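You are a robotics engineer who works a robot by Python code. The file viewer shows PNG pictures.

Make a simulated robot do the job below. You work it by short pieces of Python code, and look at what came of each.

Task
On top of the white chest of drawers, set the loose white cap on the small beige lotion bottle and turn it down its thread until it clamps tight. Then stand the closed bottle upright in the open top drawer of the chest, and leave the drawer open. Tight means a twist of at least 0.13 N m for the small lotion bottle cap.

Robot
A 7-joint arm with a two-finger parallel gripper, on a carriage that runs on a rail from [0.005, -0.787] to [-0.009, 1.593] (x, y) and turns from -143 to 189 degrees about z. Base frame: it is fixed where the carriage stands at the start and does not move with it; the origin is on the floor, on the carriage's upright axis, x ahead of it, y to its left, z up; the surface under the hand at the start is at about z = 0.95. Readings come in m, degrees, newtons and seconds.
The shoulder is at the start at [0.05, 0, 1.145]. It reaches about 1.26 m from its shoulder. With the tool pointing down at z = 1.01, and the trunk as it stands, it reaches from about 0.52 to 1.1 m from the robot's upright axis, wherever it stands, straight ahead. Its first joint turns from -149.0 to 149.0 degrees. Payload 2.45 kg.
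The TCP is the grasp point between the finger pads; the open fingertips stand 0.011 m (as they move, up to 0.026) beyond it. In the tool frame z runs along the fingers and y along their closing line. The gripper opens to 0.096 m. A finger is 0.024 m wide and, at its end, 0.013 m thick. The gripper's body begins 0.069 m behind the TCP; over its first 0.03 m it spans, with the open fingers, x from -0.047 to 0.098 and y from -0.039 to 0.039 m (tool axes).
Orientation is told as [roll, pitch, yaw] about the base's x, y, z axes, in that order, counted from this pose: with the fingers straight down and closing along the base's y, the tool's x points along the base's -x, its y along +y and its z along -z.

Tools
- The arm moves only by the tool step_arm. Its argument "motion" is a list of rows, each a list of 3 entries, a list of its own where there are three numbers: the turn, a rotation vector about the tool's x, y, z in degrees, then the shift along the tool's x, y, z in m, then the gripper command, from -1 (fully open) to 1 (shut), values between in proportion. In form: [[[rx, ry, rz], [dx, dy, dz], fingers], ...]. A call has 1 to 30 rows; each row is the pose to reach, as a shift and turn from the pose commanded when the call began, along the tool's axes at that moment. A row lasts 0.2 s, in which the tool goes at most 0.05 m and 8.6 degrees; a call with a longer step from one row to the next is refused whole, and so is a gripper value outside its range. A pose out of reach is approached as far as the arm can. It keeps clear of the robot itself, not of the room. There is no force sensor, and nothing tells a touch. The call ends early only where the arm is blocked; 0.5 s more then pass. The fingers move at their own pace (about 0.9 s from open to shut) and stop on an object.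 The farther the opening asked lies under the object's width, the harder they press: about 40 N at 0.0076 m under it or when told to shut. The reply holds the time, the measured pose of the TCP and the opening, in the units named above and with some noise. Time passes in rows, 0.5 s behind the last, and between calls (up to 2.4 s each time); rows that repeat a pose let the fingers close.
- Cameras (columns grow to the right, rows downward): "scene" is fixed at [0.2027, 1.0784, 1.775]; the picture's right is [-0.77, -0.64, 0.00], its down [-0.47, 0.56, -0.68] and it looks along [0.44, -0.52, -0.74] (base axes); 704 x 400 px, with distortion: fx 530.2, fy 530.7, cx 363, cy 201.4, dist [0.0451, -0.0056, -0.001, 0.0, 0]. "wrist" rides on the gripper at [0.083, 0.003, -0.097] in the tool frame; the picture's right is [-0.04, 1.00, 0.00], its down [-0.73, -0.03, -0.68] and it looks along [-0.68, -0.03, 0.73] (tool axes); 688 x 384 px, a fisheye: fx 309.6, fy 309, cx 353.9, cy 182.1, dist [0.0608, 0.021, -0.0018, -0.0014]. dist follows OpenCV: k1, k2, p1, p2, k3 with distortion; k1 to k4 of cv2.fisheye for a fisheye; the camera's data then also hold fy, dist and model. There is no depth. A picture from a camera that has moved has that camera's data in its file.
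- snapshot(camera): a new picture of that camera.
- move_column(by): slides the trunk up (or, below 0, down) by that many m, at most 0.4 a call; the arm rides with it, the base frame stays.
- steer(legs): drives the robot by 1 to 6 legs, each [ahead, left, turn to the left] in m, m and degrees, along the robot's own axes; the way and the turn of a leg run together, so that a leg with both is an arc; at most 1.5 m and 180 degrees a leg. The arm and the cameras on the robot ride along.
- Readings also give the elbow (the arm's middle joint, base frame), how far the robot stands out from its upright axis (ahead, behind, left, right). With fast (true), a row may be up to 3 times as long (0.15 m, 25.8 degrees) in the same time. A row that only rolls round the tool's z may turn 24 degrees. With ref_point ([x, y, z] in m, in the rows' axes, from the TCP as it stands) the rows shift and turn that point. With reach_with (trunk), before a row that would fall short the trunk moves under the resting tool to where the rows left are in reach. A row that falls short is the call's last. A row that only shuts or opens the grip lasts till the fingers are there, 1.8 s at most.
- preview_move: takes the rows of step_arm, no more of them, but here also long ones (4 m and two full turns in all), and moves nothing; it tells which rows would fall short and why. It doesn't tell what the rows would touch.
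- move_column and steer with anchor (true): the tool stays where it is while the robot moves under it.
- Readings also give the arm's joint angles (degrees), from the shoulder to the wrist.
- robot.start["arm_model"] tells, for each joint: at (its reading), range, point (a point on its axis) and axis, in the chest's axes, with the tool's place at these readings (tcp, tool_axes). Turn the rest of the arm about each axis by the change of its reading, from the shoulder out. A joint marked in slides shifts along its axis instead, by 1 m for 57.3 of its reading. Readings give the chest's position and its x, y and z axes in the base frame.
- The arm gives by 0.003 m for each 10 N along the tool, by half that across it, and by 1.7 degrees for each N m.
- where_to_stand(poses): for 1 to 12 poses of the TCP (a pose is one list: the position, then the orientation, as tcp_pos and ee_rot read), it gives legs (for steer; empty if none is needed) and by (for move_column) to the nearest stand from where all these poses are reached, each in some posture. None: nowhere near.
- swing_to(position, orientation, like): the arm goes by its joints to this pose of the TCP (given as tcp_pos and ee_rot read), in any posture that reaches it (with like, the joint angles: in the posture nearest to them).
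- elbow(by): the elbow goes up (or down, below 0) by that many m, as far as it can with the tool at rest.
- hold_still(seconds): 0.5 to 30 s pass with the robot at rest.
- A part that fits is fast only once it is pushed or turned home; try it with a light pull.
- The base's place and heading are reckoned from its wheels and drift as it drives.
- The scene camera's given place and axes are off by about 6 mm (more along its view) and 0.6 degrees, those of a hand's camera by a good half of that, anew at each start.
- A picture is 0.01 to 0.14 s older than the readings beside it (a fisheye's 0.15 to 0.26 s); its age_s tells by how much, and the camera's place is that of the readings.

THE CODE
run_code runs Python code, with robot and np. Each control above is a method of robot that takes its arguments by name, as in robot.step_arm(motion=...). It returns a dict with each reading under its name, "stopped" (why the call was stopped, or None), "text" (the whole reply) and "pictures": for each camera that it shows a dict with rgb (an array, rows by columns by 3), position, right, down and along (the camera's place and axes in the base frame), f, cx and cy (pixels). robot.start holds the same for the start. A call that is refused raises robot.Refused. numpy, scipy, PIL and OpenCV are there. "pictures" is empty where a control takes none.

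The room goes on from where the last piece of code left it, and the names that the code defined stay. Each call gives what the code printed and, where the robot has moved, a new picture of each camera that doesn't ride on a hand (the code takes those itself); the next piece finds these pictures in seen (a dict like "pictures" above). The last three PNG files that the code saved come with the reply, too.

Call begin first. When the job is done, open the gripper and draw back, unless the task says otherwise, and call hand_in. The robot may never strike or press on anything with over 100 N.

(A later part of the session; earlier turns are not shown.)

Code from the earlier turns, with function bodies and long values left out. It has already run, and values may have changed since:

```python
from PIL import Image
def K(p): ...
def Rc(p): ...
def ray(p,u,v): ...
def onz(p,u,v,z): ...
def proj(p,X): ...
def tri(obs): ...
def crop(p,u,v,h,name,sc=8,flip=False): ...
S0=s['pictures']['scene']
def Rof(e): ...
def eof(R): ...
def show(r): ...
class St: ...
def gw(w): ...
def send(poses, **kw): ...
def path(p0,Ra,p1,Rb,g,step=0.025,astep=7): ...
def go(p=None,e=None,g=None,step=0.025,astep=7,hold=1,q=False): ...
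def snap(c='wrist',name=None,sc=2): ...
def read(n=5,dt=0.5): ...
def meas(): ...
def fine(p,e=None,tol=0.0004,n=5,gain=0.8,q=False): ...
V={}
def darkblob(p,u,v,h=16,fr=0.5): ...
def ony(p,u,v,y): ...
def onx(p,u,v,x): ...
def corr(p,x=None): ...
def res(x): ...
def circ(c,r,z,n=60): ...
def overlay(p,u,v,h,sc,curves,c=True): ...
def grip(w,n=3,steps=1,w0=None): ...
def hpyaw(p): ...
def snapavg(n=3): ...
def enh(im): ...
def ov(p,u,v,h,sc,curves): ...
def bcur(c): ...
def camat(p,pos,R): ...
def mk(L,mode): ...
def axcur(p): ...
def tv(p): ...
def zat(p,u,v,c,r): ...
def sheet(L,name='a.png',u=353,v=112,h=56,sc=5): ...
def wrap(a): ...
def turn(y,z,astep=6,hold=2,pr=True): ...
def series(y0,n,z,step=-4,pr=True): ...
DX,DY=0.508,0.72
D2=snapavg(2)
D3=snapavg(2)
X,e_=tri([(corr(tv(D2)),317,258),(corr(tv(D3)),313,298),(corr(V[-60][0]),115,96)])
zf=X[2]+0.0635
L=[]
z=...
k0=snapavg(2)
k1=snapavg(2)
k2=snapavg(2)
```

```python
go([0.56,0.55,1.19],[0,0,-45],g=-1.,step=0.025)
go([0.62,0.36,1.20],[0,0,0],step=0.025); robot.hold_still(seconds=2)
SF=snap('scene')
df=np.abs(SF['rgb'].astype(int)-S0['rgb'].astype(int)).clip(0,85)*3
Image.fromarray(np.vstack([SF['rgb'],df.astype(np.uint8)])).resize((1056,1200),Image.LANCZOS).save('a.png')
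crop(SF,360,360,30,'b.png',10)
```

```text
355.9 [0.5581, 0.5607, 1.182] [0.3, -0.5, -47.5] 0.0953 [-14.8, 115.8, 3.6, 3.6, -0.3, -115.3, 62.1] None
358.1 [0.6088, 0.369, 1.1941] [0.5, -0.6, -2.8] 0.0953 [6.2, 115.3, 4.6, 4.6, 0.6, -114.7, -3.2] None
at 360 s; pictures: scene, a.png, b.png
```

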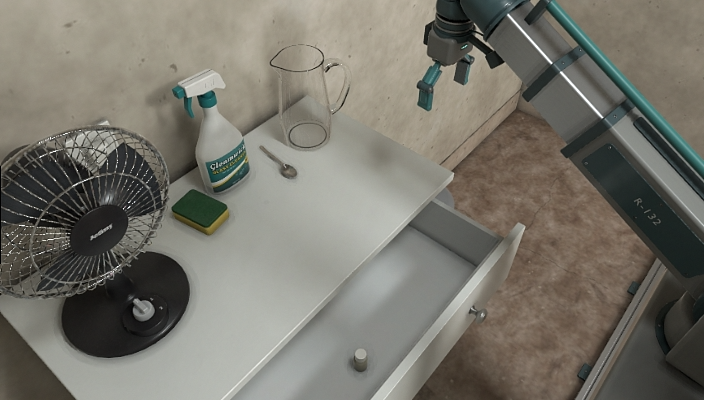

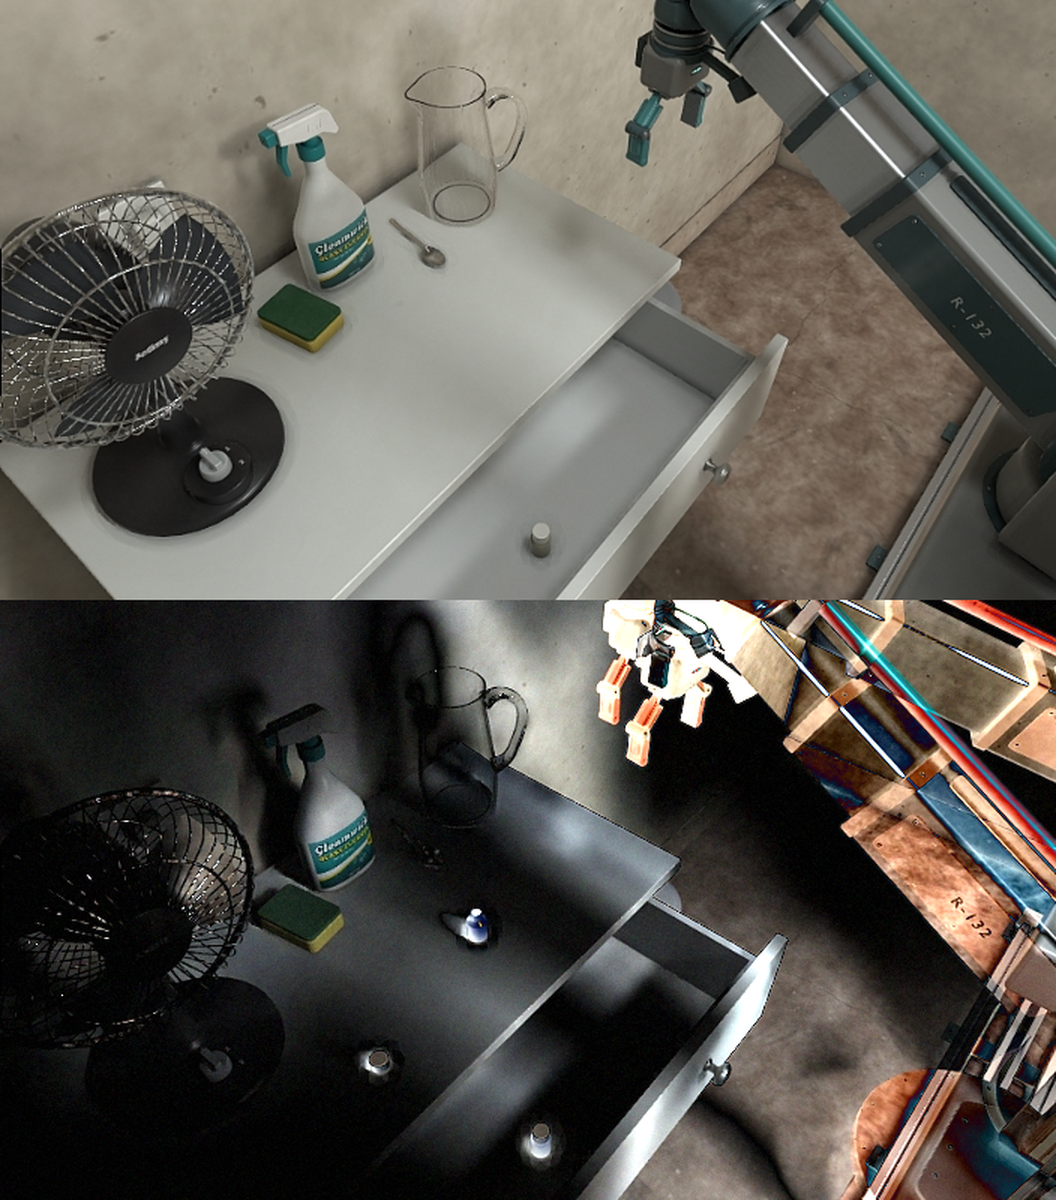

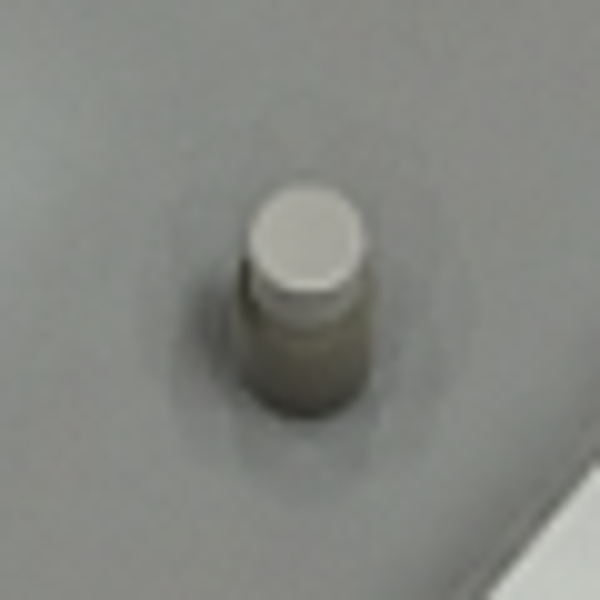

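Request:
hand_in()

```text
Handed in.
```

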